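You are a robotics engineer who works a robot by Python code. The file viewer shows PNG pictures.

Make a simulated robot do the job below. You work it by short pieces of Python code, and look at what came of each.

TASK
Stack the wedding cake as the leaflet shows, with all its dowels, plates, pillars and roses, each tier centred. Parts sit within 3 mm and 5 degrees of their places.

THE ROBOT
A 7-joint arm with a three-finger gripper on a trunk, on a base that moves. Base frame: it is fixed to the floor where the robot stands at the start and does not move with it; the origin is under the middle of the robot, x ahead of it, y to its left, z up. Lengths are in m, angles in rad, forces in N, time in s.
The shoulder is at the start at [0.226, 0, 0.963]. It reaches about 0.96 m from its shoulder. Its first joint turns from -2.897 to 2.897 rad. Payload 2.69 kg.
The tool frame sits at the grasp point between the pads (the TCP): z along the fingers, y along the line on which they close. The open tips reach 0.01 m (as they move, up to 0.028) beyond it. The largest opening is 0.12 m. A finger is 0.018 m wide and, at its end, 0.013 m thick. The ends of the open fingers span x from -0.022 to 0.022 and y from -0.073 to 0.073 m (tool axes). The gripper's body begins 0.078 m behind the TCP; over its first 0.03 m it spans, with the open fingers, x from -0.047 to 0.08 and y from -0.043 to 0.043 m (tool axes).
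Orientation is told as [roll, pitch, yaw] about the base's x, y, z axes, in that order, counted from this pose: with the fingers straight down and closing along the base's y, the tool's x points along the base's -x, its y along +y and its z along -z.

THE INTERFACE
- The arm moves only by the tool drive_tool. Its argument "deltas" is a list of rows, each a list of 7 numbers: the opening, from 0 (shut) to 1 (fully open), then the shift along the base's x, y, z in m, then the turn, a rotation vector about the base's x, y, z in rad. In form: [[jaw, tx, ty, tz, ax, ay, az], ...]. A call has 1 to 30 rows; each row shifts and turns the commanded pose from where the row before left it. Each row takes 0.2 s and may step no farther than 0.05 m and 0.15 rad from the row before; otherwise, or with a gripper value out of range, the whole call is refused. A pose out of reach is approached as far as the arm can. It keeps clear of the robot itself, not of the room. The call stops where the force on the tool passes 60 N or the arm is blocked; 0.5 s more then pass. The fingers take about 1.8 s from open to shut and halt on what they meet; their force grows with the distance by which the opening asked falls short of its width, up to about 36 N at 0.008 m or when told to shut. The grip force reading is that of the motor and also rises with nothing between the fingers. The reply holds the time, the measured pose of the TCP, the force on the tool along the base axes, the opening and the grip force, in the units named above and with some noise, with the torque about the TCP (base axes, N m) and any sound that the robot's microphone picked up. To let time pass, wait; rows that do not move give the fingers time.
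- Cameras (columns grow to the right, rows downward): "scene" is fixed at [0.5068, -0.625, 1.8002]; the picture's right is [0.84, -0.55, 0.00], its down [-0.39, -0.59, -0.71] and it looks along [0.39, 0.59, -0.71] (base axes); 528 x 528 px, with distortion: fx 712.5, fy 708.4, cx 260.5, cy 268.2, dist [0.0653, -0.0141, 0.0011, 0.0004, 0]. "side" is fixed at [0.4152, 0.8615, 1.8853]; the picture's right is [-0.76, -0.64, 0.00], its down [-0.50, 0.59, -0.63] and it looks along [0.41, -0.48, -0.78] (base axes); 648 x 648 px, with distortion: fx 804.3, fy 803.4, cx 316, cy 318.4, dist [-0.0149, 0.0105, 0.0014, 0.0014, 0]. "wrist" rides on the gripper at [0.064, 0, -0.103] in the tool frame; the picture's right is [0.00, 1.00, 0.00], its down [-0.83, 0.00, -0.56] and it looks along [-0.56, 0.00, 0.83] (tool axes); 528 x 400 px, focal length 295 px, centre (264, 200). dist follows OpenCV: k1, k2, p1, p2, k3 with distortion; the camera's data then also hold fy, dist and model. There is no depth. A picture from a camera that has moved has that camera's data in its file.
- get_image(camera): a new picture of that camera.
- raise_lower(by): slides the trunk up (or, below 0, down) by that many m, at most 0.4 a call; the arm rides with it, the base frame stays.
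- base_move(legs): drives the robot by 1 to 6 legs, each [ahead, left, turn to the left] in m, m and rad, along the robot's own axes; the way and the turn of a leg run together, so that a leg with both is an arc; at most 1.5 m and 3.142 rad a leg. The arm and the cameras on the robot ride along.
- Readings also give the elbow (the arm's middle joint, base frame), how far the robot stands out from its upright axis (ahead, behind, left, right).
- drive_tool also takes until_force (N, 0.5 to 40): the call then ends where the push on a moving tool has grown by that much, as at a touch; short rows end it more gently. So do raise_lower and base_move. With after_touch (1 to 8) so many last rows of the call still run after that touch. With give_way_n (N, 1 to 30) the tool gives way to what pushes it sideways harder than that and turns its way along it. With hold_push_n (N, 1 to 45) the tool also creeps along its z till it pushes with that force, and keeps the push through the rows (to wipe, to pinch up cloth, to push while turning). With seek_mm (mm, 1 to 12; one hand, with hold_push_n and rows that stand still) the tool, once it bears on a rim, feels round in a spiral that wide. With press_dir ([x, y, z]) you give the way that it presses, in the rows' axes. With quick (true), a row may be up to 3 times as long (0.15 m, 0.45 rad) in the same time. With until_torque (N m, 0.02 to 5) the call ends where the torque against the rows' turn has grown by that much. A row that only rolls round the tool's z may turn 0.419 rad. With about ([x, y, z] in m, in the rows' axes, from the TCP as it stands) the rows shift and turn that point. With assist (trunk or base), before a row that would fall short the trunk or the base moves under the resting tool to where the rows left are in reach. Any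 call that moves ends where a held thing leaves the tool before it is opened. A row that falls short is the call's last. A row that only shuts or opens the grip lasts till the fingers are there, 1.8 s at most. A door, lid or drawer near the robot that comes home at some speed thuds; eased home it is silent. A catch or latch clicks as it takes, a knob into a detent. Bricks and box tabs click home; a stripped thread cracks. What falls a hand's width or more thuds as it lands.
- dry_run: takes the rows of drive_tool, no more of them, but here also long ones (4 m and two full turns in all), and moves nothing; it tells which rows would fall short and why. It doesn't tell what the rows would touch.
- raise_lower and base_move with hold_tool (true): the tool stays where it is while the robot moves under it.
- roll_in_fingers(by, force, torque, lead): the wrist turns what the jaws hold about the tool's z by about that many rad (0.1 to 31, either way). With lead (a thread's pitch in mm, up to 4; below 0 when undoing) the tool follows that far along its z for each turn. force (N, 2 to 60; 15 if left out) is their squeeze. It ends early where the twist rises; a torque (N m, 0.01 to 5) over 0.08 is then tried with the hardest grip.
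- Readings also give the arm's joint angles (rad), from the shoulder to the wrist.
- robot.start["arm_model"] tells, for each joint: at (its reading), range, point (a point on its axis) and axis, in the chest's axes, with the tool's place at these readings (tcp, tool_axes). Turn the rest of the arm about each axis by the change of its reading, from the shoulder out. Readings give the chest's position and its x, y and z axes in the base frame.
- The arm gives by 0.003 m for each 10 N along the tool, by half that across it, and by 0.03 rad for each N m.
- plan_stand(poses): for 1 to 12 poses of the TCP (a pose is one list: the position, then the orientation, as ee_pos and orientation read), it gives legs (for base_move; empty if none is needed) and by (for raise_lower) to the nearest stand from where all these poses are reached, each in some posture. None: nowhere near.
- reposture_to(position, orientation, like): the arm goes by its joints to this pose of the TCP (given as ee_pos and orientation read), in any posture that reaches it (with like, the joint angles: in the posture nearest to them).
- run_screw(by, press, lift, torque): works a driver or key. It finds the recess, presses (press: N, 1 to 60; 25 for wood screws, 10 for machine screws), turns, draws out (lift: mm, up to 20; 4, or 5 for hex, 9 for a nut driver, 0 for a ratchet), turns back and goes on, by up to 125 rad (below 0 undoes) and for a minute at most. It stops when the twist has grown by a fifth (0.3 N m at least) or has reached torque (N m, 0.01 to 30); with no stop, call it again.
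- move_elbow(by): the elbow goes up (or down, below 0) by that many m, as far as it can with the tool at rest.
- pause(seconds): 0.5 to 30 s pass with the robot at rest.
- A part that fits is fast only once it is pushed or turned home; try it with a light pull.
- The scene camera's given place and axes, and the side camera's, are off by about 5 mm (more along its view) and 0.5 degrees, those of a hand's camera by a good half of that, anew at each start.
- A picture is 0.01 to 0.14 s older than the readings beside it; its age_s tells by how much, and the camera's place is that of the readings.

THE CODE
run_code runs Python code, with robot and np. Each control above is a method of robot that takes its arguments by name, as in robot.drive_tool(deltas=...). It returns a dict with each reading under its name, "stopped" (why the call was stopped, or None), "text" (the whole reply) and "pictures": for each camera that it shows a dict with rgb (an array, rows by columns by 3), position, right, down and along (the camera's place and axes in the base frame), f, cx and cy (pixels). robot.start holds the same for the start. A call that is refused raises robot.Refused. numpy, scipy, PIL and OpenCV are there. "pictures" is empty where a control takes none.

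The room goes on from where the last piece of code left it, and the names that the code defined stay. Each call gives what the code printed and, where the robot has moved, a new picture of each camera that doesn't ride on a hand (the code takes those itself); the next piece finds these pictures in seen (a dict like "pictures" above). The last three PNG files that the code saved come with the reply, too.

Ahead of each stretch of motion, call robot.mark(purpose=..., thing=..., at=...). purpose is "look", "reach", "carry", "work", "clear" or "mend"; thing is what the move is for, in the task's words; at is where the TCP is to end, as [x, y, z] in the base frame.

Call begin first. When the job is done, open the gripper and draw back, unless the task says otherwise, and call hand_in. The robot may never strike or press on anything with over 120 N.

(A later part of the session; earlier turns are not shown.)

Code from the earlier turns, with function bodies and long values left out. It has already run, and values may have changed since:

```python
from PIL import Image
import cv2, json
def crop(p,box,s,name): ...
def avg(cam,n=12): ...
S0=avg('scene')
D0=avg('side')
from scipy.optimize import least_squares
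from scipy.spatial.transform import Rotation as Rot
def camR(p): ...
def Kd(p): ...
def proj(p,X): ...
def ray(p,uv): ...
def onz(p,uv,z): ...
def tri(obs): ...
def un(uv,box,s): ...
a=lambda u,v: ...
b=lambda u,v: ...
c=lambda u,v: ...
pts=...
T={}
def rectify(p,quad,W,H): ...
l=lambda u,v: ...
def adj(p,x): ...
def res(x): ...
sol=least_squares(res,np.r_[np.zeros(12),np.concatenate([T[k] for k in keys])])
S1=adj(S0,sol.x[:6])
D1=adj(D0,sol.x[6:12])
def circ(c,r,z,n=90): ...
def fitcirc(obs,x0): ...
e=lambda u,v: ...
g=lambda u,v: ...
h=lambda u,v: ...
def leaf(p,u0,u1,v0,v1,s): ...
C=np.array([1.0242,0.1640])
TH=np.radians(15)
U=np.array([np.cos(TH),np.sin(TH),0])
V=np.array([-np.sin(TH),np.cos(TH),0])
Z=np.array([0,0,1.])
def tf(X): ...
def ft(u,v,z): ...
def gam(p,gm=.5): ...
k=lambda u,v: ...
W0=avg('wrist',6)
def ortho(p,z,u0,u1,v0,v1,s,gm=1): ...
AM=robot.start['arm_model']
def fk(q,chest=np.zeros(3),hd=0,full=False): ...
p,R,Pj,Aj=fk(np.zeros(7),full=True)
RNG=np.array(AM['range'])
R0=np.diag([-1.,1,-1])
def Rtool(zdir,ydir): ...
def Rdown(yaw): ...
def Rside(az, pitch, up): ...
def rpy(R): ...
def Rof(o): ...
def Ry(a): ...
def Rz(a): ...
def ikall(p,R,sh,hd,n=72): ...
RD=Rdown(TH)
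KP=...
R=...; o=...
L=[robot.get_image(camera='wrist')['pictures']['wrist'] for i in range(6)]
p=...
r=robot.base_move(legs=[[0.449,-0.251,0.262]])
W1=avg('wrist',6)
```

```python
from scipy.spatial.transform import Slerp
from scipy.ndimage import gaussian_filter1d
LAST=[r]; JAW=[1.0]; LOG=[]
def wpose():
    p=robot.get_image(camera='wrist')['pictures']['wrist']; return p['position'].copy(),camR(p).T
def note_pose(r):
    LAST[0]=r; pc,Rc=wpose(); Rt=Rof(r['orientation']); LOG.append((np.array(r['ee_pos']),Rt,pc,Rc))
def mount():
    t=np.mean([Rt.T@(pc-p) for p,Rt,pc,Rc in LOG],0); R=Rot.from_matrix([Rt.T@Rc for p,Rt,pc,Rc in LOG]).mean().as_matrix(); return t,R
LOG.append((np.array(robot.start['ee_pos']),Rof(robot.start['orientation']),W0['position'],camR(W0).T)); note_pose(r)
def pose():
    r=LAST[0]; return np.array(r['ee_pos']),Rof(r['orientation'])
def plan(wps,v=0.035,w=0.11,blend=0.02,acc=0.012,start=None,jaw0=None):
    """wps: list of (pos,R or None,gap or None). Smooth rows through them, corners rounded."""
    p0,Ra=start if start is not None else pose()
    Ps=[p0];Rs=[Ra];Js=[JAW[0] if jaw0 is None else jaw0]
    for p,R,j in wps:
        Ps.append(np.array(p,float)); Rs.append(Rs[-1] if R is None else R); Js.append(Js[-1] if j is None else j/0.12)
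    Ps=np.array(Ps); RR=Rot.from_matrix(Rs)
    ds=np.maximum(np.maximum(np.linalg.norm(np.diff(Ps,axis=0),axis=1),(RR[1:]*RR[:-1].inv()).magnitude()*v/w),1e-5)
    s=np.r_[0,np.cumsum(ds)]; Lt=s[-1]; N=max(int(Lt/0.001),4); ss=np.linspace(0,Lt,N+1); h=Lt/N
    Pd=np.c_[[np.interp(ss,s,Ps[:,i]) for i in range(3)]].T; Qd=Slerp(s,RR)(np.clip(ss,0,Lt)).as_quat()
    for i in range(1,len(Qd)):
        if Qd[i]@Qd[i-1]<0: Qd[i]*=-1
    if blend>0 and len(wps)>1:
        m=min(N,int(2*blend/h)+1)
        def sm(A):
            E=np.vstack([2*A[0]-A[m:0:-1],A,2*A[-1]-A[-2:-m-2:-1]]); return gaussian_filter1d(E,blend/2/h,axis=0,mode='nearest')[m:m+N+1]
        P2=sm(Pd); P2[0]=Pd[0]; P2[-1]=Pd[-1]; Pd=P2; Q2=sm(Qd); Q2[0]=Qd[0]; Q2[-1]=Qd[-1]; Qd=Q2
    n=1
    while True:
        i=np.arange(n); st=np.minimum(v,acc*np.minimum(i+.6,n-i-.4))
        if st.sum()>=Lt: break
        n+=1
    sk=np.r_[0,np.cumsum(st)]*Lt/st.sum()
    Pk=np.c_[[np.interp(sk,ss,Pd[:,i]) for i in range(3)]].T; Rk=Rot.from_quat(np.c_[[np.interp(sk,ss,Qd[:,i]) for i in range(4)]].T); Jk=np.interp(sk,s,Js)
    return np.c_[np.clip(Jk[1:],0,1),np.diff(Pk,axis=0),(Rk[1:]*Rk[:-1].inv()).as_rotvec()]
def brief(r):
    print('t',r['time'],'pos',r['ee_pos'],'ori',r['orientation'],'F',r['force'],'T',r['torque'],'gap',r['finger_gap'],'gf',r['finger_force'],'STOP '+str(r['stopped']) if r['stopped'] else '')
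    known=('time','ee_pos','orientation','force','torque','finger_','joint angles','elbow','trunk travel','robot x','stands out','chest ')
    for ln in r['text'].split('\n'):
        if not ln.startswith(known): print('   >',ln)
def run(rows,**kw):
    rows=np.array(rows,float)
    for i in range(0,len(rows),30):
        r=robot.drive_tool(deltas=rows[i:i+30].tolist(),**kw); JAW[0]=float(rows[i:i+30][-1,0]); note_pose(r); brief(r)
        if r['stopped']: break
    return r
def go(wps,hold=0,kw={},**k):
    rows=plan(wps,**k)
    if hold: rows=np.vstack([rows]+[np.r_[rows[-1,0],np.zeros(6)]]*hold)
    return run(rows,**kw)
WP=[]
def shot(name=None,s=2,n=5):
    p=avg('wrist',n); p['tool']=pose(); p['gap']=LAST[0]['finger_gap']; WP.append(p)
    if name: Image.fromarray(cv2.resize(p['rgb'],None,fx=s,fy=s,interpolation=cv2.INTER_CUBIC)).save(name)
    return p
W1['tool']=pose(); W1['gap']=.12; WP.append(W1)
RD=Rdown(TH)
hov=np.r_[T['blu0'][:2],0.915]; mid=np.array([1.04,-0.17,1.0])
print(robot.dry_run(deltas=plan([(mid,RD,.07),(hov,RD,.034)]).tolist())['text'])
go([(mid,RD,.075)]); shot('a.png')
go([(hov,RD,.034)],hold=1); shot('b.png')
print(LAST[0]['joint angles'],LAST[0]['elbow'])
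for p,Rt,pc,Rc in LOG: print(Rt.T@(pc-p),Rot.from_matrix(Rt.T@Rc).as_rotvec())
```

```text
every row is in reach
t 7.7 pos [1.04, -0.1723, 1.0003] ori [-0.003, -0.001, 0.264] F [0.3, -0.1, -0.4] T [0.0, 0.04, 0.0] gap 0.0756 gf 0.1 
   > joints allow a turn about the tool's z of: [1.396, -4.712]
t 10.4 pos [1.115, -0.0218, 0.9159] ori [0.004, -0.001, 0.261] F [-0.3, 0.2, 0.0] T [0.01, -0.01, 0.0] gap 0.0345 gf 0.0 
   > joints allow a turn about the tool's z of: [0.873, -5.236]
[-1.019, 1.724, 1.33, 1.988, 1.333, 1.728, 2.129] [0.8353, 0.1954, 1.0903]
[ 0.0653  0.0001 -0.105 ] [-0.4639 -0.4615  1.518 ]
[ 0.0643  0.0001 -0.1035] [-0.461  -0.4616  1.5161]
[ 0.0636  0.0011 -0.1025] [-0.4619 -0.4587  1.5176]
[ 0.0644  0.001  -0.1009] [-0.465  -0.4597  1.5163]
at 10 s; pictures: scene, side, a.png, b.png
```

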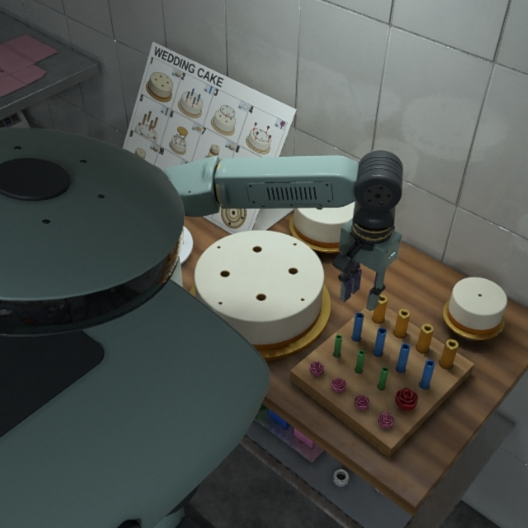

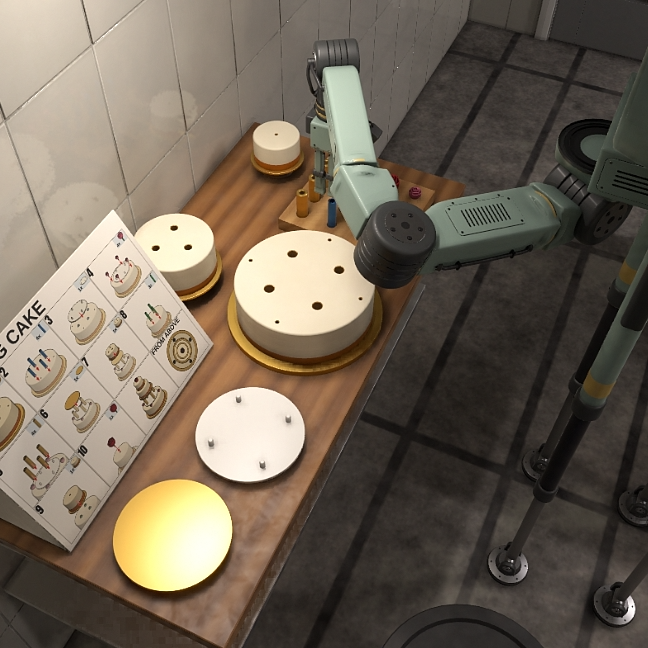

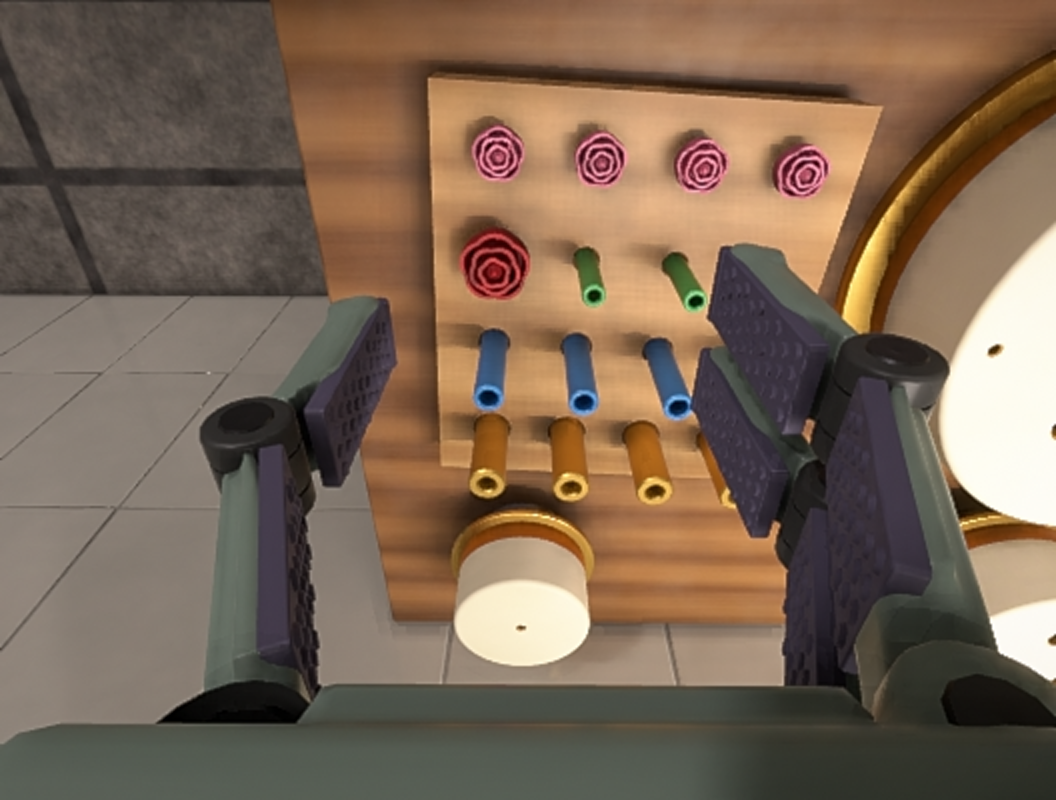

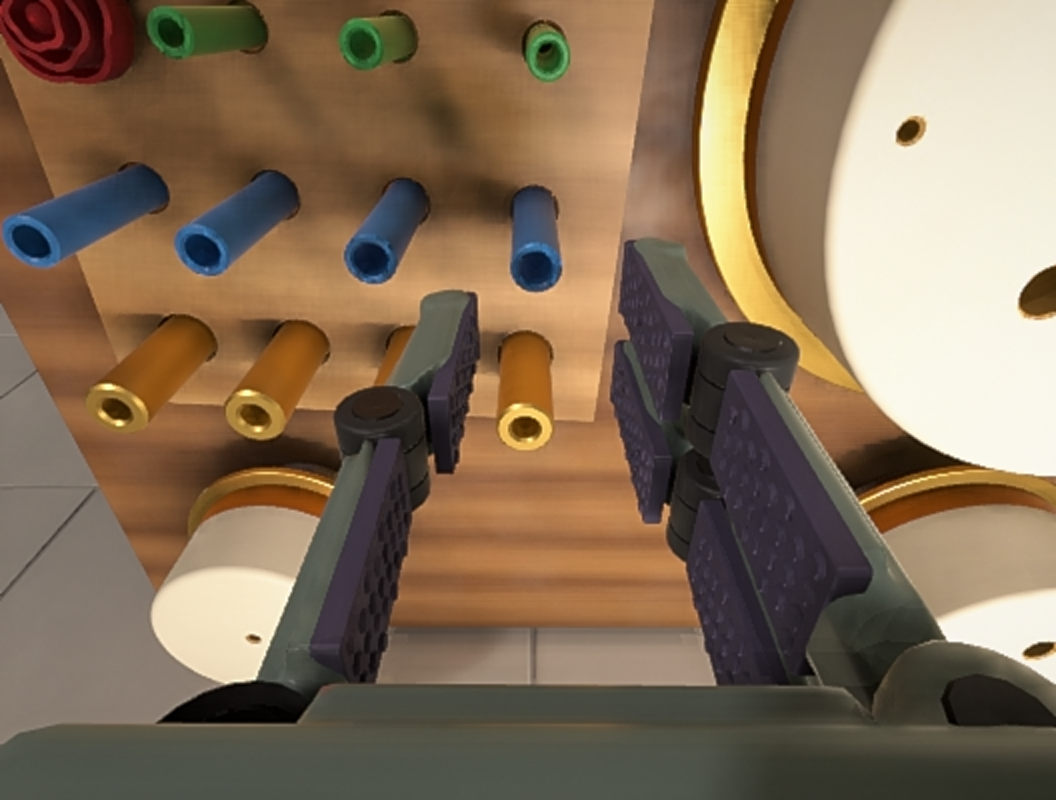

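```python
from scipy.ndimage import map_coordinates
w2=lambda u,v: un((u,v),(0,0),2)
obsW={0:{'blu3':w2(856,573),'pil3':w2(827,617),'pil2':w2(881,618)},
1:{'blu3':w2(489,397),'blu2':w2(584,401),'blu1':w2(678,406),'pil3':w2(487,483),'pil2':w2(570,486),'pil1':w2(654,490),'grn2':w2(594,295),'grn1':w2(694,301),'top':w2(521,628),'rA':w2(995,350)},
2:{'blu3':w2(31,240),'blu2':w2(201,249),'blu1':w2(370,258),'blu0':w2(536,266),'pil3':w2(117,408),'pil2':w2(253,415),'pil0':w2(526,426),'grn2':w2(171,31),'grn1':w2(362,43),'grn0':w2(547,57),'top':w2(254,638),'rA':w2(910,131),'mA':w2(1040,650)}}
for i,o in obsW.items():
    p=WP[i]; ks=list(o); X=np.array([T[k] for k in ks]); uv=np.array([o[k] for k in ks])
    print(i,p['position'],(proj(p,X)-uv).round(1).tolist())
    if i:
        s=least_squares(lambda x:(proj(adj(p,x),X)-uv).ravel(),np.zeros(6)); print('  pnp',s.x,np.abs(s.fun).max())
for i in range(3):
    r=robot.get_image(camera='wrist'); print(r['pictures']['wrist']['position'],r['pictures']['wrist']['age_s'])
r=LAST[0]; print(r['text'])
ca=np.array(r['chest axes']); pf,Rf=fk(r['joint angles']); print(ca.T@pf+r['chest position'],rpy(ca.T@Rf))
crop(avg('scene'),(300,140,440,340),6,'a.png')
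```

```text
0 [ 0.8363 -0.5284  1.1781] [[-2.8, -0.1], [-2.4, -0.7], [-2.3, -0.6]]
1 [ 0.9781 -0.1876  1.1027] [[-5.4, 0.3], [-4.7, 0.7], [-3.9, 0.5], [-4.7, 0.7], [-3.6, 0.8], [-3.2, 0.7], [-4.6, -0.4], [-3.5, -0.4], [-3.7, 0.3], [-3.3, -0.2]]
  pnp [ 0.0009 -0.0021  0.0052 -0.0108  0.0057 -0.0021] 0.4990944889792672
2 [ 1.0525 -0.0379  1.0167] [[-14.3, 0.5], [-11.7, 0.4], [-9.3, 0.3], [-6.8, 0.3], [-11.6, 2.5], [-8.1, 1.5], [-6.5, 1.6], [-14.2, -3.0], [-11.6, -2.4], [-7.1, -4.1], [-7.1, 2.4], [-4.3, -1.9], [-57.7, 29.9]]
  pnp [ 0.0063 -0.0007  0.0051 -0.0066  0.0222 -0.0498] 35.05544189881806
[ 1.0525 -0.0379  1.0167] 0.025
[ 1.0525 -0.0379  1.0167] 0.025
[ 1.0525 -0.0379  1.0167] 0.025
time: 10.4
ee_pos: [1.115, -0.0218, 0.9159]
orientation: [0.004, -0.001, 0.261]
force: [-0.3, 0.2, 0.0]
torque: [0.01, -0.01, 0.0]
finger_gap: 0.0345
finger_force: 0.0
joint angles: [-1.019, 1.724, 1.33, 1.988, 1.333, 1.728, 2.129]
elbow: [0.8353, 0.1954, 1.0903]
joints allow a turn about the tool's z of: [0.873, -5.236]
trunk travel left (down, up): [-0.601, 0.012]
robot x, y, heading: [0.4779, -0.1895, 0.256]
stands out: [0.71, 0.306, 0.349, 0.306]
chest position: [0.5992, -0.1595, 1.0225]
chest axes: [[0.9677, 0.252, 0.0001], [-0.252, 0.9677, 0.0], [-0.0001, -0.0001, 1.0]]
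[ 1.1147 -0.0214  0.9141] [ 0.0037 -0.0006  0.2615]
at 10 s; pictures: a.png
```

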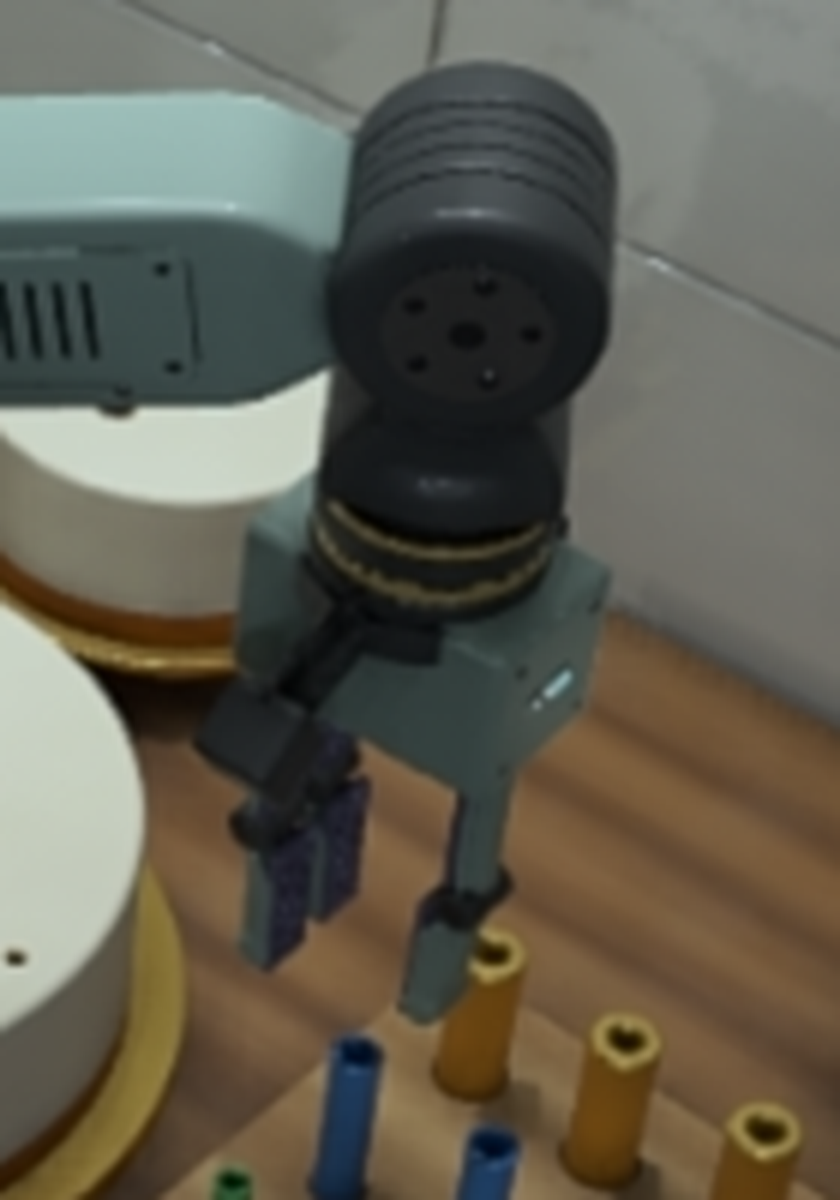

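```python
def samp(p,uv):
    im=p['f64']; return np.stack([map_coordinates(im[...,c],[uv[...,1],uv[...,0]],order=1,mode='nearest') for c in range(3)],-1)
def edgepts(p,c,r,z,win,n=48,sign=0,arc=None,wts=(1,1,1)):
    """edge points (world, on plane z) near a circle; sign>0: brighter outside"""
    t=np.linspace(0,2*np.pi,n,endpoint=False) if arc is None else np.linspace(arc[0],arc[1],n)
    m=41; rr=r+np.linspace(-win,win,m)
    X=np.stack([c[0]+np.cos(t)[:,None]*rr,c[1]+np.sin(t)[:,None]*rr,np.full((n,m),z)],-1)
    uv=proj(p,X.reshape(-1,3)).reshape(n,m,2); I=samp(p,uv)*np.array(wts)
    H,W=p['rgb'].shape[:2]; ok=(uv[...,0].min(1)>1)&(uv[...,0].max(1)<W-2)&(uv[...,1].min(1)>1)&(uv[...,1].max(1)<H-2)
    pl=np.linalg.norm(uv[:,-1]-uv[:,0],axis=1).mean()/(m-1)
    G=gaussian_filter1d(I,max(.55/pl,.7),axis=1,order=1,mode='nearest')
    g=np.linalg.norm(G,axis=2) if sign==0 else np.maximum(sign*G.sum(2),0)
    j=g.argmax(1); ok&=(j>1)&(j<m-2); j=np.clip(j,1,m-2); i=np.arange(n)
    d=(g[i,j-1]-g[i,j+1])/(2*(g[i,j-1]-2*g[i,j]+g[i,j+1])-1e-9); re=rr[j]+np.clip(d,-1,1)*(rr[1]-rr[0])
    return np.c_[c[0]+np.cos(t)*re,c[1]+np.sin(t)*re][ok],g[i,j][ok]
def fitring(p,c,r,z,win,sign=0,fixr=False,it=3,**k):
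    x=np.r_[c[:2],r]
    for _ in range(it):
        E,g=edgepts(p,x[:2],x[2],z,win,sign=sign,**k)
        if len(E)<8: return None
        f=lambda y:np.r_[np.hypot(*(E-y[:2]).T)-y[2],(y[2]-r)*(100 if fixr else 0)]
        s=least_squares(f,x,loss='cauchy',f_scale=.0003); x=s.x
    return x,np.median(np.abs(s.fun[:-1])),len(E)
obsW[2]['mB']=obsW[2].pop('mA')
RAD={'blu':(.008,.0052),'grn':(.006,.0037),'pil':(.0105,.005)}
def ringobs(p,k,uv):
    z=T[k][2]; c=onz(p,uv,z)[0]
    if k[:3] in RAD: o=fitring(p,c,RAD[k[:3]][0],z,.0016)
    elif k[0]=='h': o=fitring(p,c,.009,z,.003,sign=1)
    elif k[0]=='m': o=fitring(p,c,.007,z,.003,sign=1)
    else: o=fitring(p,c,.003,z,.002,sign=1)
    return o
for i,o in obsW.items():
    for k in o:
        q=ringobs(WP[i],k,o[k]); print(i,k,q,(proj(WP[i],np.r_[q[0][:2],T[k][2]])[0]-o[k]).round(2))
crop(WP[2],(230,80,310,240),7,'a.png'); crop(WP[2],(420,40,528,180),7,'b.png')
```

```text
0 blu3 (array([ 1.1465, -0.1635,  0.0082]), np.float64(0.00023895463766919825), 48) [0.16 0.24]
0 pil3 (array([ 1.2103, -0.1495,  0.0103]), np.float64(0.0001647921784645092), 48) [ 0.49 -0.21]
0 pil2 (array([ 1.1994, -0.1006,  0.0103]), np.float64(0.00033072354846109143), 48) [ 0.61 -0.3 ]
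1 blu3 (array([ 1.1458, -0.1638,  0.008 ]), np.float64(0.00018665903119939988), 48) [-0.47  0.46]
1 blu2 (array([ 1.1352, -0.1156,  0.0078]), np.float64(0.0001854884025993737), 48) [-0.42  0.79]
1 blu1 (array([ 1.1252, -0.0669,  0.0079]), np.float64(0.00023602106803305347), 48) [-0.02  0.78]
1 pil3 (array([ 1.2094, -0.1501,  0.01  ]), np.float64(0.0001283411245814334), 48) [-0.22  0.89]
1 pil2 (array([ 1.1992, -0.1017,  0.0101]), np.float64(0.0002167696841382594), 48) [0.29 0.98]
1 pil1 (array([ 1.1885, -0.0531,  0.0099]), np.float64(0.0001327698634794386), 48) [0.26 0.8 ]
1 grn2 (array([ 1.0822, -0.1269,  0.0059]), np.float64(0.00024969752075608897), 48) [-0.22  0.46]
1 grn1 (array([ 1.0715, -0.0804,  0.0048]), np.float64(0.000504601152004919), 48) [-1.33 -0.47]
1 top (array([ 1.3265, -0.098 ,  0.0029]), np.float64(0.00033129156190277696), 48) [-0.1  -0.28]
1 rA (array([1.0515, 0.0655, 0.0028]), np.float64(0.00018016607385539884), 48) [-0.48 -0.19]
2 blu3 (array([ 1.145 , -0.1609,  0.0078]), np.float64(6.115836388604929e-05), 38) [-0.24  0.79]
2 blu2 (array([ 1.1346, -0.1131,  0.0077]), np.float64(9.349199888040701e-05), 48) [0.59 0.62]
2 blu1 (array([ 1.1251, -0.0657,  0.0074]), np.float64(0.00024083527918856073), 48) [-0.22  1.3 ]
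2 blu0 (array([ 1.1143, -0.0178,  0.0077]), np.float64(5.460995615347037e-05), 48) [-0.11  0.77]
2 pil3 (array([ 1.2063, -0.1471,  0.0103]), np.float64(0.00017636689954503727), 48) [-0.02  0.23]
2 pil2 (array([ 1.1972, -0.1001,  0.0108]), np.float64(7.565159424927775e-05), 48) [0.71 0.11]
2 pil0 (array([ 1.1775, -0.0042,  0.0097]), np.float64(7.986309155216982e-05), 47) [-0.62  1.48]
2 grn2 (array([ 1.0823, -0.1245,  0.0058]), np.float64(0.00014788531666643824), 41) [-0.38  0.67]
2 grn1 (array([ 1.072 , -0.0767,  0.0058]), np.float64(9.802055711100304e-05), 48) [-0.44  0.69]
2 grn0 (array([ 1.0613, -0.0293,  0.0063]), np.float64(0.0003023098320661696), 48) [ 0.06 -1.52]
2 top (array([ 1.3243, -0.0965,  0.0033]), np.float64(0.00015865762541560535), 48) [-0.44  0.46]
2 rA (array([1.053 , 0.0653, 0.0031]), np.float64(0.0001634960203887462), 48) [-1.06  0.88]
2 mB (array([1.223 , 0.245 , 0.0058]), np.float64(0.00022898333631336115), 36) [-1.27 -0.26]
at 10 s; pictures: a.png, b.png
```

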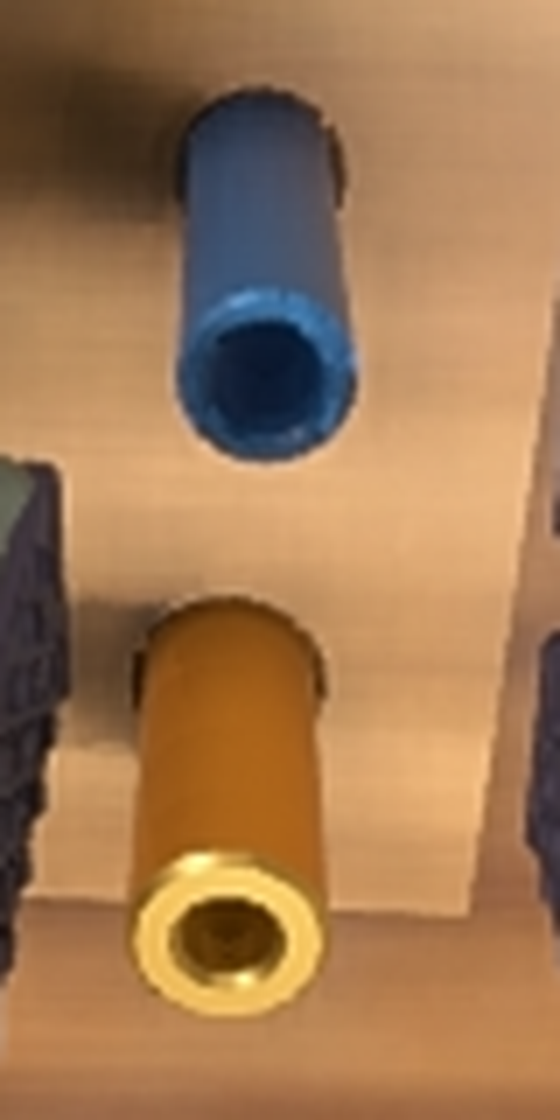

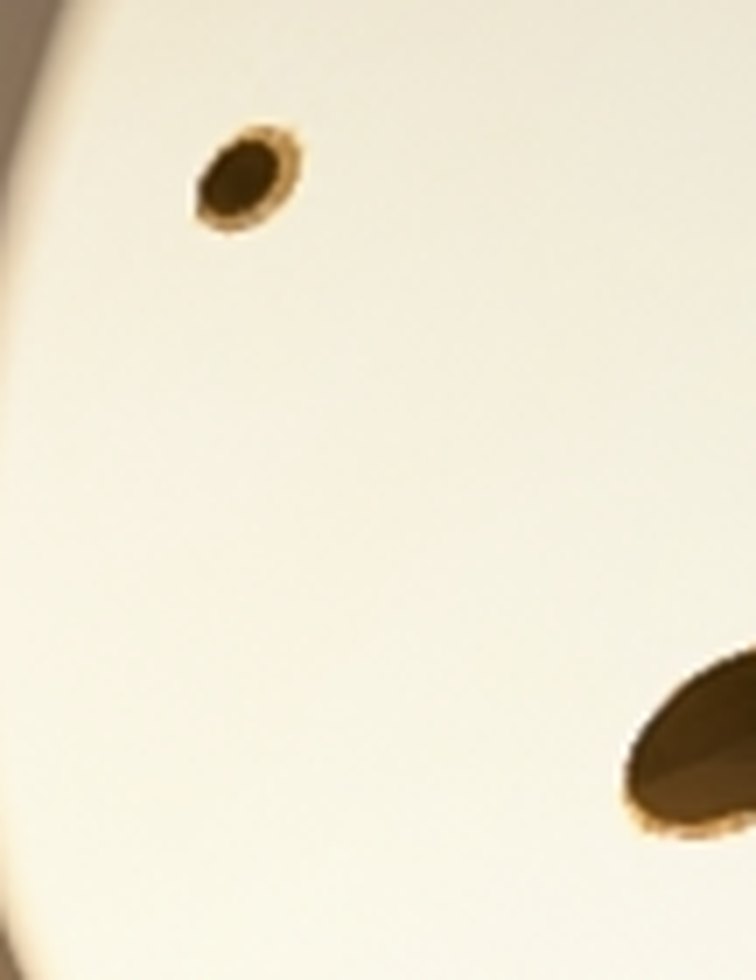

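```python
def cropg(p,box,s,name,gm=.6,step=10):
    im=Image.fromarray(gam(p,gm)).crop(box); im=np.array(im.resize((int(im.width*s),int(im.height*s)),Image.BICUBIC))
    if name: Image.fromarray(im).save(name)
    return im
cropg(WP[2],(195,110,365,275),7,'a.png'); cropg(W0,(385,125,528,310),7,'b.png'); cropg(W0,(40,150,160,285),7,'c.png')
```

```text
at 10 s; pictures: a.png, b.png, c.png
```

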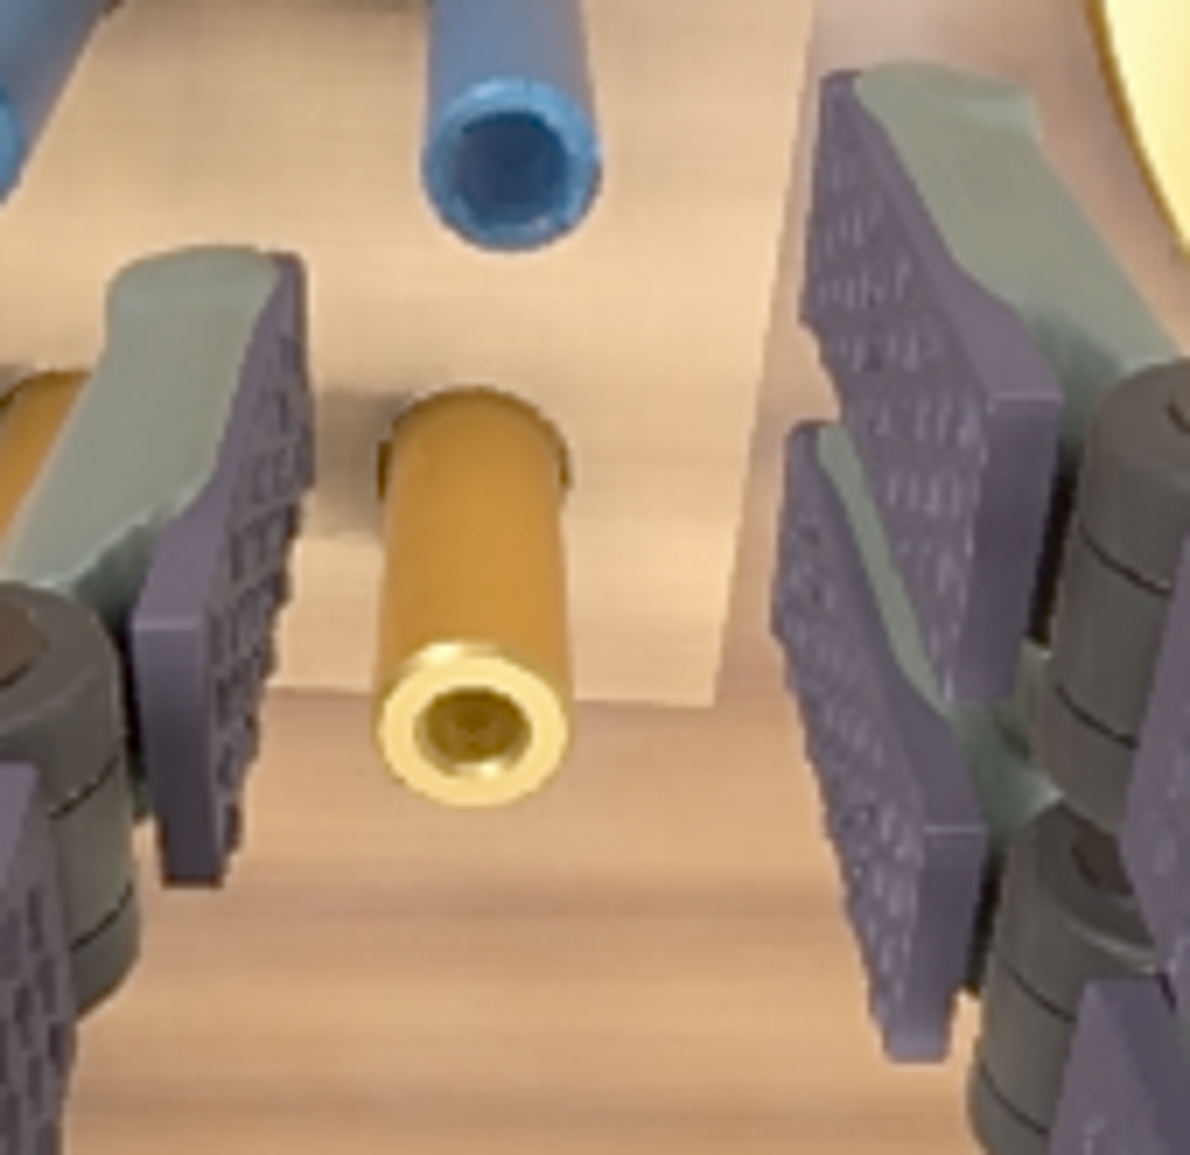

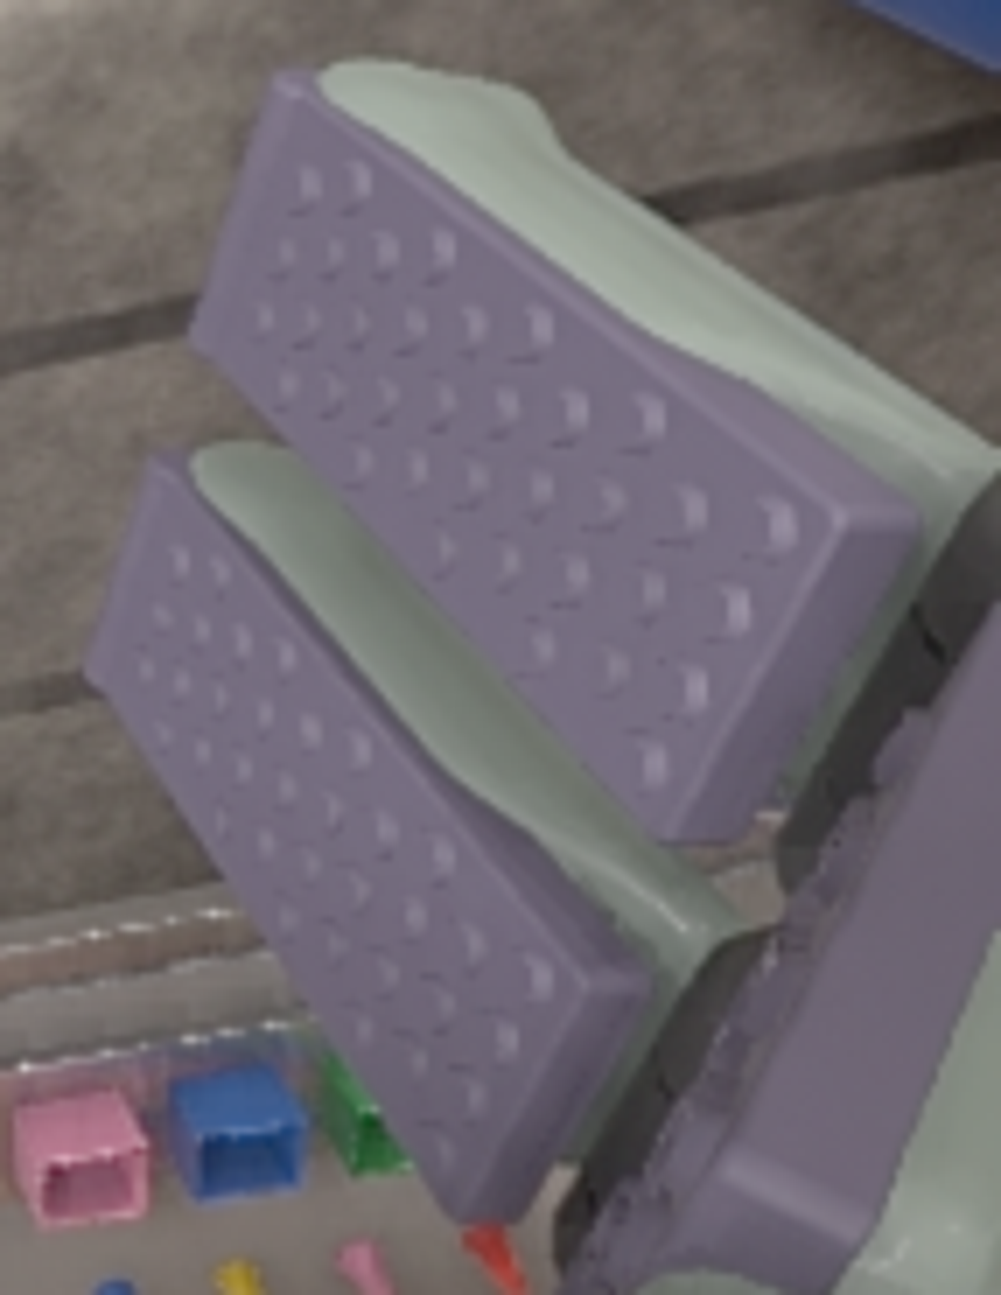

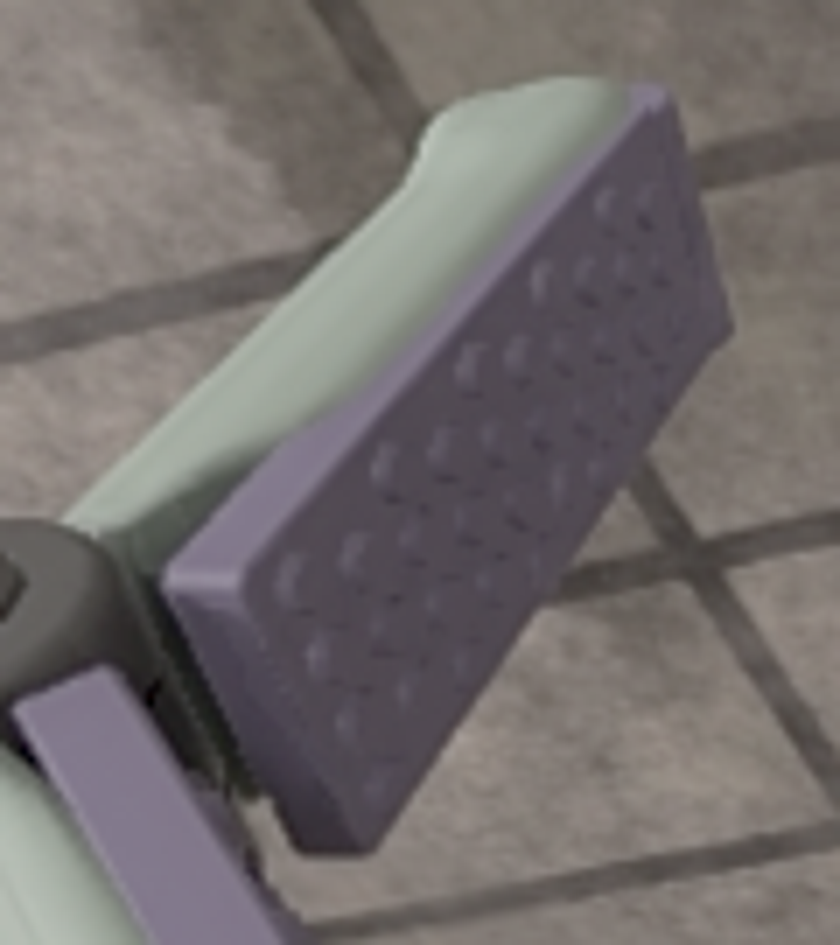

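```python
fa=lambda u,v: un((u,v),(195,110),7); fb=lambda u,v: un((u,v),(385,125),7); fc=lambda u,v: un((u,v),(40,150),7)
FING={.0345:[[fa(303,256),fa(316,482),fa(203,628),fa(222,885)],[fa(823,74),fa(803,320),fa(990,400),fa(955,700)],[fa(789,427),fa(772,622),fa(922,830),fa(890,1060)]],
.1202:[[fc(670,88),fc(735,328),fc(243,585),fc(372,855)],[fb(277,72),fb(188,340),fb(838,520),fb(668,842)],[fb(150,455),fb(82,670),fb(582,987),fb(463,1225)]]}
Mt0=np.array([.064,0,-.103]); MR0=mount()[1]; print(MR0.T, mount()[0])
def wcam(pt,Rt,m):
    R=Rt@Rot.from_rotvec(m[3:6]).as_matrix()@MR0
    return dict(position=pt+Rt@(Mt0+m[:3]),right=R[:,0],down=R[:,1],along=R[:,2],f=294.6,cx=264.+CO[0],cy=200.+CO[0])
CO=[-0.5]
def toolof(p):
    Rt=camR(p).T@MR0.T; return p['position']-Rt@Mt0,Rt
def fingres(m,e):
    cam=wcam(np.zeros(3),np.eye(3),m); r=[]
    for g,F in FING.items():
        zt=.01 if g>.1 else e[0]
        for (xc,sy),uv in zip([(0,-1),(e[2],1),(-e[2],1)],F):
            X=[[xc+sx*e[3],sy*(g/2+e[4]),zz] for zz in (zt,zt-e[1]) for sx in (1,-1)]
            r.append((proj(cam,X)-np.array(uv)).ravel())
    return np.concatenate(r)
s=least_squares(lambda x:np.r_[fingres(x[:6],x[6:]),(x[8]-.013)/.0005,(x[10])/.0003],np.r_[np.zeros(6),.025,.04,.013,.009,0]); print(s.x,np.abs(s.fun).max())
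keys=[k for k in pts if not k.startswith(('rk',))]
def bundle(x0=None):
    wi=sorted(obsW)
    def res(x):
        s=adj(S0,x[:6]); d=adj(D0,x[6:12]); m=x[12:18]; e=x[18:23]; dp=x[23:23+6*len(wi)].reshape(-1,6); X=x[23+6*len(wi):].reshape(-1,3)
        r=[x[:3]/.005,x[3:6]/.008,x[6:9]/.005,x[9:12]/.008,m[:3]/.004,m[3:]/.006,fingres(m,e)/.6,[(e[2]-.013)/.0005,e[4]/.0003]]
        sg=np.array([.8 if k.startswith(('ros','red','pA','pB','pC','pD')) else .25 for k in keys])[:,None]
        r.append(((proj(s,X)-np.array([pts[k][0] for k in keys]))/sg).ravel()); r.append(((proj(d,X)-np.array([pts[k][1] for k in keys]))/sg).ravel())
        for grp in (['hA','hB','hC','hD','rA','rB','rC','rD'],['pil0','pil1','pil2','pil3'],['blu0','blu1','blu2','blu3'],['grn0','grn1','grn2'],['mA','mB','mC'],['pA','pB','pC','pD']):
            z=np.array([X[keys.index(k),2] for k in grp]); r.append((z-z.mean())/.0002)
        for n,i in enumerate(wi):
            pt,Rt=toolof(WP[i]); cam=wcam(pt+dp[n,:3],Rot.from_rotvec(dp[n,3:]).as_matrix()@Rt,m); ks=list(obsW[i])
            r+=[dp[n,:3]/PSIG[0],dp[n,3:]/PSIG[1],((proj(cam,X[[keys.index(k) for k in ks]])-np.array([obsW[i][k] for k in ks]))/.45).ravel()]
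        return np.concatenate(r)
    so=least_squares(res,np.r_[BX[:23],np.zeros(6*len(wi)),np.concatenate([T[k] for k in keys])],x_scale=.001,loss='soft_l1',f_scale=2)
    x=so.x; print('rms',np.sqrt(np.mean(so.fun**2)),'max',np.abs(so.fun).max()); print('cams',x[:12]); print('mount',x[12:18],'fing',x[18:23]); print(x[23:23+6*len(wi)].reshape(-1,6))
    return x[:23],dict(zip(keys,x[23+6*len(wi):].reshape(-1,3)))
BX=np.r_[sol.x[:12],s.x]
for PSIG in [(.001,.001),(.0001,.0001)]:
    bx,T2=bundle()
    for k in ['blu0','blu3','pil0','hA','hC','top']: print(k,T2[k],T2[k]-T[k])
```

```text
[[ 0.0043  1.     -0.0004]
 [-0.8311  0.0033 -0.5561]
 [-0.5561  0.0027  0.8311]] [ 0.0644  0.0006 -0.103 ]
[-0.0002 -0.0058 -0.0044 -0.0016  0.0264 -0.0043  0.0288  0.0486  0.0129  0.0085  0.001 ] 3.3175908396629183
rms 0.8776159813341433 max 4.271773594060733
cams [ 0.0027 -0.0032  0.0004  0.0025  0.0021  0.0013  0.0024  0.      0.0006 -0.0008  0.0081 -0.0015]
mount [ 0.001  -0.0053 -0.0038  0.0009  0.0161 -0.0006] fing [0.0289 0.0483 0.013  0.0086 0.0012]
[[ 0.0009 -0.0002  0.0005  0.0002 -0.0003 -0.0003]
 [-0.     -0.0001 -0.0001 -0.0001 -0.0001 -0.    ]
 [-0.0011  0.0004 -0.0005 -0.0001 -0.0005 -0.0001]]
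blu0 [ 1.1123 -0.0226  0.8469] [-0.0027 -0.0009 -0.0024]
blu3 [ 1.1438 -0.1694  0.8468] [-0.0032 -0.0007 -0.002 ]
pil0 [ 1.1759 -0.0088  0.84  ] [-0.0029 -0.0004 -0.0028]
hA [1.077  0.1315 0.8501] [-0.0028 -0.0006 -0.0021]
hC [0.966  0.1952 0.8502] [-0.0027 -0.0007 -0.002 ]
top [ 1.3261 -0.1028  0.8455] [-0.0029 -0.0003 -0.0036]
rms 0.9132558377649259 max 4.5492182922172715
cams [ 0.001  -0.0017 -0.0006  0.0023  0.0001 -0.001   0.0034  0.0003 -0.0002 -0.0003  0.006  -0.0034]
mount [ 0.0015 -0.0049 -0.0033  0.0023  0.0114  0.0019] fing [0.0288 0.048  0.013  0.0086 0.0012]
[[ 0.      0.      0.      0.     -0.     -0.    ]
 [ 0.0001 -0.      0.     -0.     -0.     -0.    ]
 [-0.0001  0.     -0.      0.      0.     -0.    ]]
blu0 [ 1.1136 -0.0229  0.8474] [-0.0015 -0.0012 -0.0019]
blu3 [ 1.1447 -0.1697  0.8474] [-0.0022 -0.001  -0.0014]
pil0 [ 1.1772 -0.0092  0.8407] [-0.0016 -0.0009 -0.0021]
hA [1.0786 0.1312 0.8505] [-0.0012 -0.001  -0.0017]
hC [0.9678 0.1951 0.8506] [-0.0009 -0.0008 -0.0016]
top [ 1.3271 -0.1035  0.8467] [-0.0019 -0.001  -0.0024]
at 10 s; pictures: none, as the robot has not moved
```

```python
def fingres(m,e):
    cam=wcam(np.zeros(3),np.eye(3),m); r=[]
    for n,(g,F) in enumerate(FING.items()):
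        zt=.01 if g>.1 else e[0]
        for (xc,sy),uv in zip([(0,-1),(e[2],1),(-e[2],1)],F):
            X=[[xc+sx*e[3],sy*(g/2+dy),zz] for zz,dy in ((zt,e[4+2*n]),(zt-e[1],e[5+2*n])) for sx in (1,-1)]
            r.append((proj(cam,X)-np.array(uv)).ravel())
    return np.concatenate(r)
s=least_squares(lambda x:np.r_[fingres(x[:6],x[6:]),(x[8]-.013)/.0001,x[10:14]/.003],np.r_[np.zeros(6),.025,.04,.013,.009,0,0,0,0]); print(s.x,np.abs(s.fun).max()); print(s.fun[:48].reshape(-1,8).round(1))
```

```text
[ 0.002  -0.0047 -0.0015  0.0042  0.0038  0.0009  0.0285  0.0464  0.013   0.0086  0.0001  0.0018  0.      0.0016] 1.1725408409612328
[[ 0.2  0.1 -0.2 -1.1 -0.2 -0.1  0.3  0.4]
 [ 0.2  0.1 -0.3 -0.7  0.5  0.1 -1.2 -0.1]
 [ 0.2 -0.1 -0.1  0.2  0.6  0.3 -0.   0.2]
 [ 0.5  0.9 -0.1 -0.  -0.  -0.7 -0.3  0.6]
 [-0.5  0.8  0.3 -0.2  0.6 -0.5 -0.6  0.1]
 [ 0.3  0.4  0.5 -0.3  0.6 -0.3 -1.1 -0.1]]
at 10 s; pictures: none, as the robot has not moved
```

```python
def bundle(verbose=True):
    wi=sorted(obsW); NB=26
    def res(x):
        s=adj(S0,x[:6]); d=adj(D0,x[6:12]); m=x[12:18]; e=x[18:26]; dp=x[NB:NB+6*len(wi)].reshape(-1,6); X=x[NB+6*len(wi):].reshape(-1,3)
        r=[x[:3]/.005,x[3:6]/.008,x[6:9]/.005,x[9:12]/.008,m[:3]/.004,m[3:]/.006,fingres(m,e)/.6,[(e[2]-.013)/.0001],e[4:8]/.003]
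        sg=np.array([.8 if k.startswith(('ros','red','pA','pB','pC','pD')) else .25 for k in keys])[:,None]
        r.append(((proj(s,X)-np.array([pts[k][0] for k in keys]))/sg).ravel()); r.append(((proj(d,X)-np.array([pts[k][1] for k in keys]))/sg).ravel())
        for grp in (['hA','hB','hC','hD','rA','rB','rC','rD'],['pil0','pil1','pil2','pil3'],['blu0','blu1','blu2','blu3'],['grn0','grn1','grn2'],['mA','mB','mC'],['pA','pB','pC','pD']):
            z=np.array([X[keys.index(k),2] for k in grp]); r.append((z-z.mean())/.0002)
        for n,i in enumerate(wi):
            pt,Rt=toolof(WP[i]); cam=wcam(pt+dp[n,:3],Rot.from_rotvec(dp[n,3:]).as_matrix()@Rt,m); ks=list(obsW[i])
            r+=[dp[n,:3]/PSIG[0],dp[n,3:]/PSIG[1],((proj(cam,X[[keys.index(k) for k in ks]])-np.array([obsW[i][k] for k in ks]))/.45).ravel()]
        return np.concatenate(r)
    so=least_squares(res,np.r_[BX[:NB],np.zeros(6*len(wi)),np.concatenate([T[k] for k in keys])],x_scale=.001,loss='soft_l1',f_scale=2)
    x=so.x; print('rms',np.sqrt(np.mean(so.fun**2)),'max',np.abs(so.fun).max(),'cost',so.cost); print('cams',x[:12]); print('mount',x[12:18],'fing',x[18:26]); print((1000*x[NB:NB+6*len(wi)]).reshape(-1,6).round(2))
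    return x[:NB],dict(zip(keys,x[NB+6*len(wi):].reshape(-1,3)))
BX=np.r_[sol.x[:12],s.x]
for PSIG in [(.001,.001),(.0001,.0001)]:
    bx,T2=bundle()
    for k in ['blu0','blu3','pil0','hA','hC','top']: print(k,T2[k],T2[k]-T[k])
```

```text
rms 0.46658964121228763 max 2.0917478048633598 cost 30.133970514526705
cams [-0.0006 -0.0018 -0.0011  0.0012 -0.0024 -0.     -0.0001  0.0005 -0.0016 -0.0005  0.0037 -0.0019]
mount [ 0.0019 -0.0047 -0.0017  0.0046  0.0055  0.001 ] fing [0.0285 0.0466 0.013  0.0086 0.0001 0.0018 0.0001 0.0015]
[[-0.07 -0.07 -0.25 -0.11  0.13  0.02]
 [ 0.05 -0.06  0.03  0.04  0.12 -0.25]
 [ 0.06  0.17  0.33 -0.17 -0.09  0.26]]
blu0 [ 1.1143 -0.0228  0.8468] [-0.0007 -0.0011 -0.0025]
blu3 [ 1.1458 -0.1696  0.8468] [-0.0011 -0.0009 -0.002 ]
pil0 [ 1.178  -0.009   0.8403] [-0.0007 -0.0007 -0.0025]
hA [1.0793 0.1314 0.8496] [-0.0005 -0.0008 -0.0027]
hC [0.9682 0.1952 0.8496] [-0.0005 -0.0007 -0.0026]
top [ 1.3284 -0.1032  0.8469] [-0.0007 -0.0007 -0.0022]
rms 0.47185690088342225 max 2.1265987105521353 cost 30.791241473474372
cams [-0.0001 -0.001  -0.0013  0.0008 -0.0019 -0.0002  0.0008  0.     -0.0022 -0.0008  0.0043 -0.002 ]
mount [ 0.0018 -0.0046 -0.002   0.005   0.0066  0.001 ] fing [0.0286 0.0467 0.013  0.0086 0.0001 0.0018 0.0002 0.0016]
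[[-0.    0.   -0.   -0.    0.    0.  ]
 [ 0.   -0.02 -0.01 -0.    0.   -0.01]
 [-0.    0.02  0.01  0.   -0.    0.  ]]
blu0 [ 1.1141 -0.023   0.8469] [-0.001  -0.0013 -0.0025]
blu3 [ 1.1455 -0.1697  0.8468] [-0.0014 -0.001  -0.0019]
pil0 [ 1.1777 -0.0093  0.8403] [-0.0011 -0.0009 -0.0025]
hA [1.0791 0.1311 0.8495] [-0.0007 -0.0011 -0.0027]
hC [0.968  0.1948 0.8495] [-0.0007 -0.0011 -0.0026]
top [ 1.3279 -0.1034  0.8467] [-0.0011 -0.0009 -0.0023]
at 10 s; pictures: none, as the robot has not moved
```

```python
BX=bx; T=T2; S2=adj(S0,BX[:6]); D2=adj(D0,BX[6:12])
def pose():
    pc,Rc=LOG[-1][2:]; Rt=Rc@MR0.T; return pc-Rt@Mt0,Rt
def cal(p):
    q=dict(p); q.update(wcam(*toolof(p),BX[12:18])); return q
def fixed(cam,n=6):
    p=avg(cam,n); return adj(p,BX[:6] if cam=='scene' else BX[6:12])
def err(p,R):
    p1,R1=pose(); d=p1-p; print('  err mm (u,v,z)',(1000*np.array([d@U,d@V,d[2]])).round(2),'rot mrad (u,v,z)',(1000*np.array([U,V,Z])@Rot.from_matrix(R1@R.T).as_rotvec()).round(1))
print(pose()[0],rpy(pose()[1]))
g0=T['blu0']-0.0005*V+Z*(0.028-0.018)
go([(g0+Z*.03,RD,.034),(g0,RD,.030)],v=.02,hold=1); err(g0,RD)
p=shot('a.png')
```

```text
[ 1.1144 -0.0207  0.9138] [ 0.0055 -0.0019  0.262 ]
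t 11.8 pos [1.1144, -0.0241, 0.8583] ori [0.001, 0.006, 0.262] F [-0.5, 0.1, -0.2] T [-0.03, -0.02, 0.0] gap 0.03 gf 0.1 
   > joints allow a turn about the tool's z of: [0.873, -5.236]
  err mm (u,v,z) [ 0.69  0.1  -0.22] rot mrad (u,v,z) [-0.7  7.2 -0.5]
at 12 s; pictures: scene, side, a.png
```

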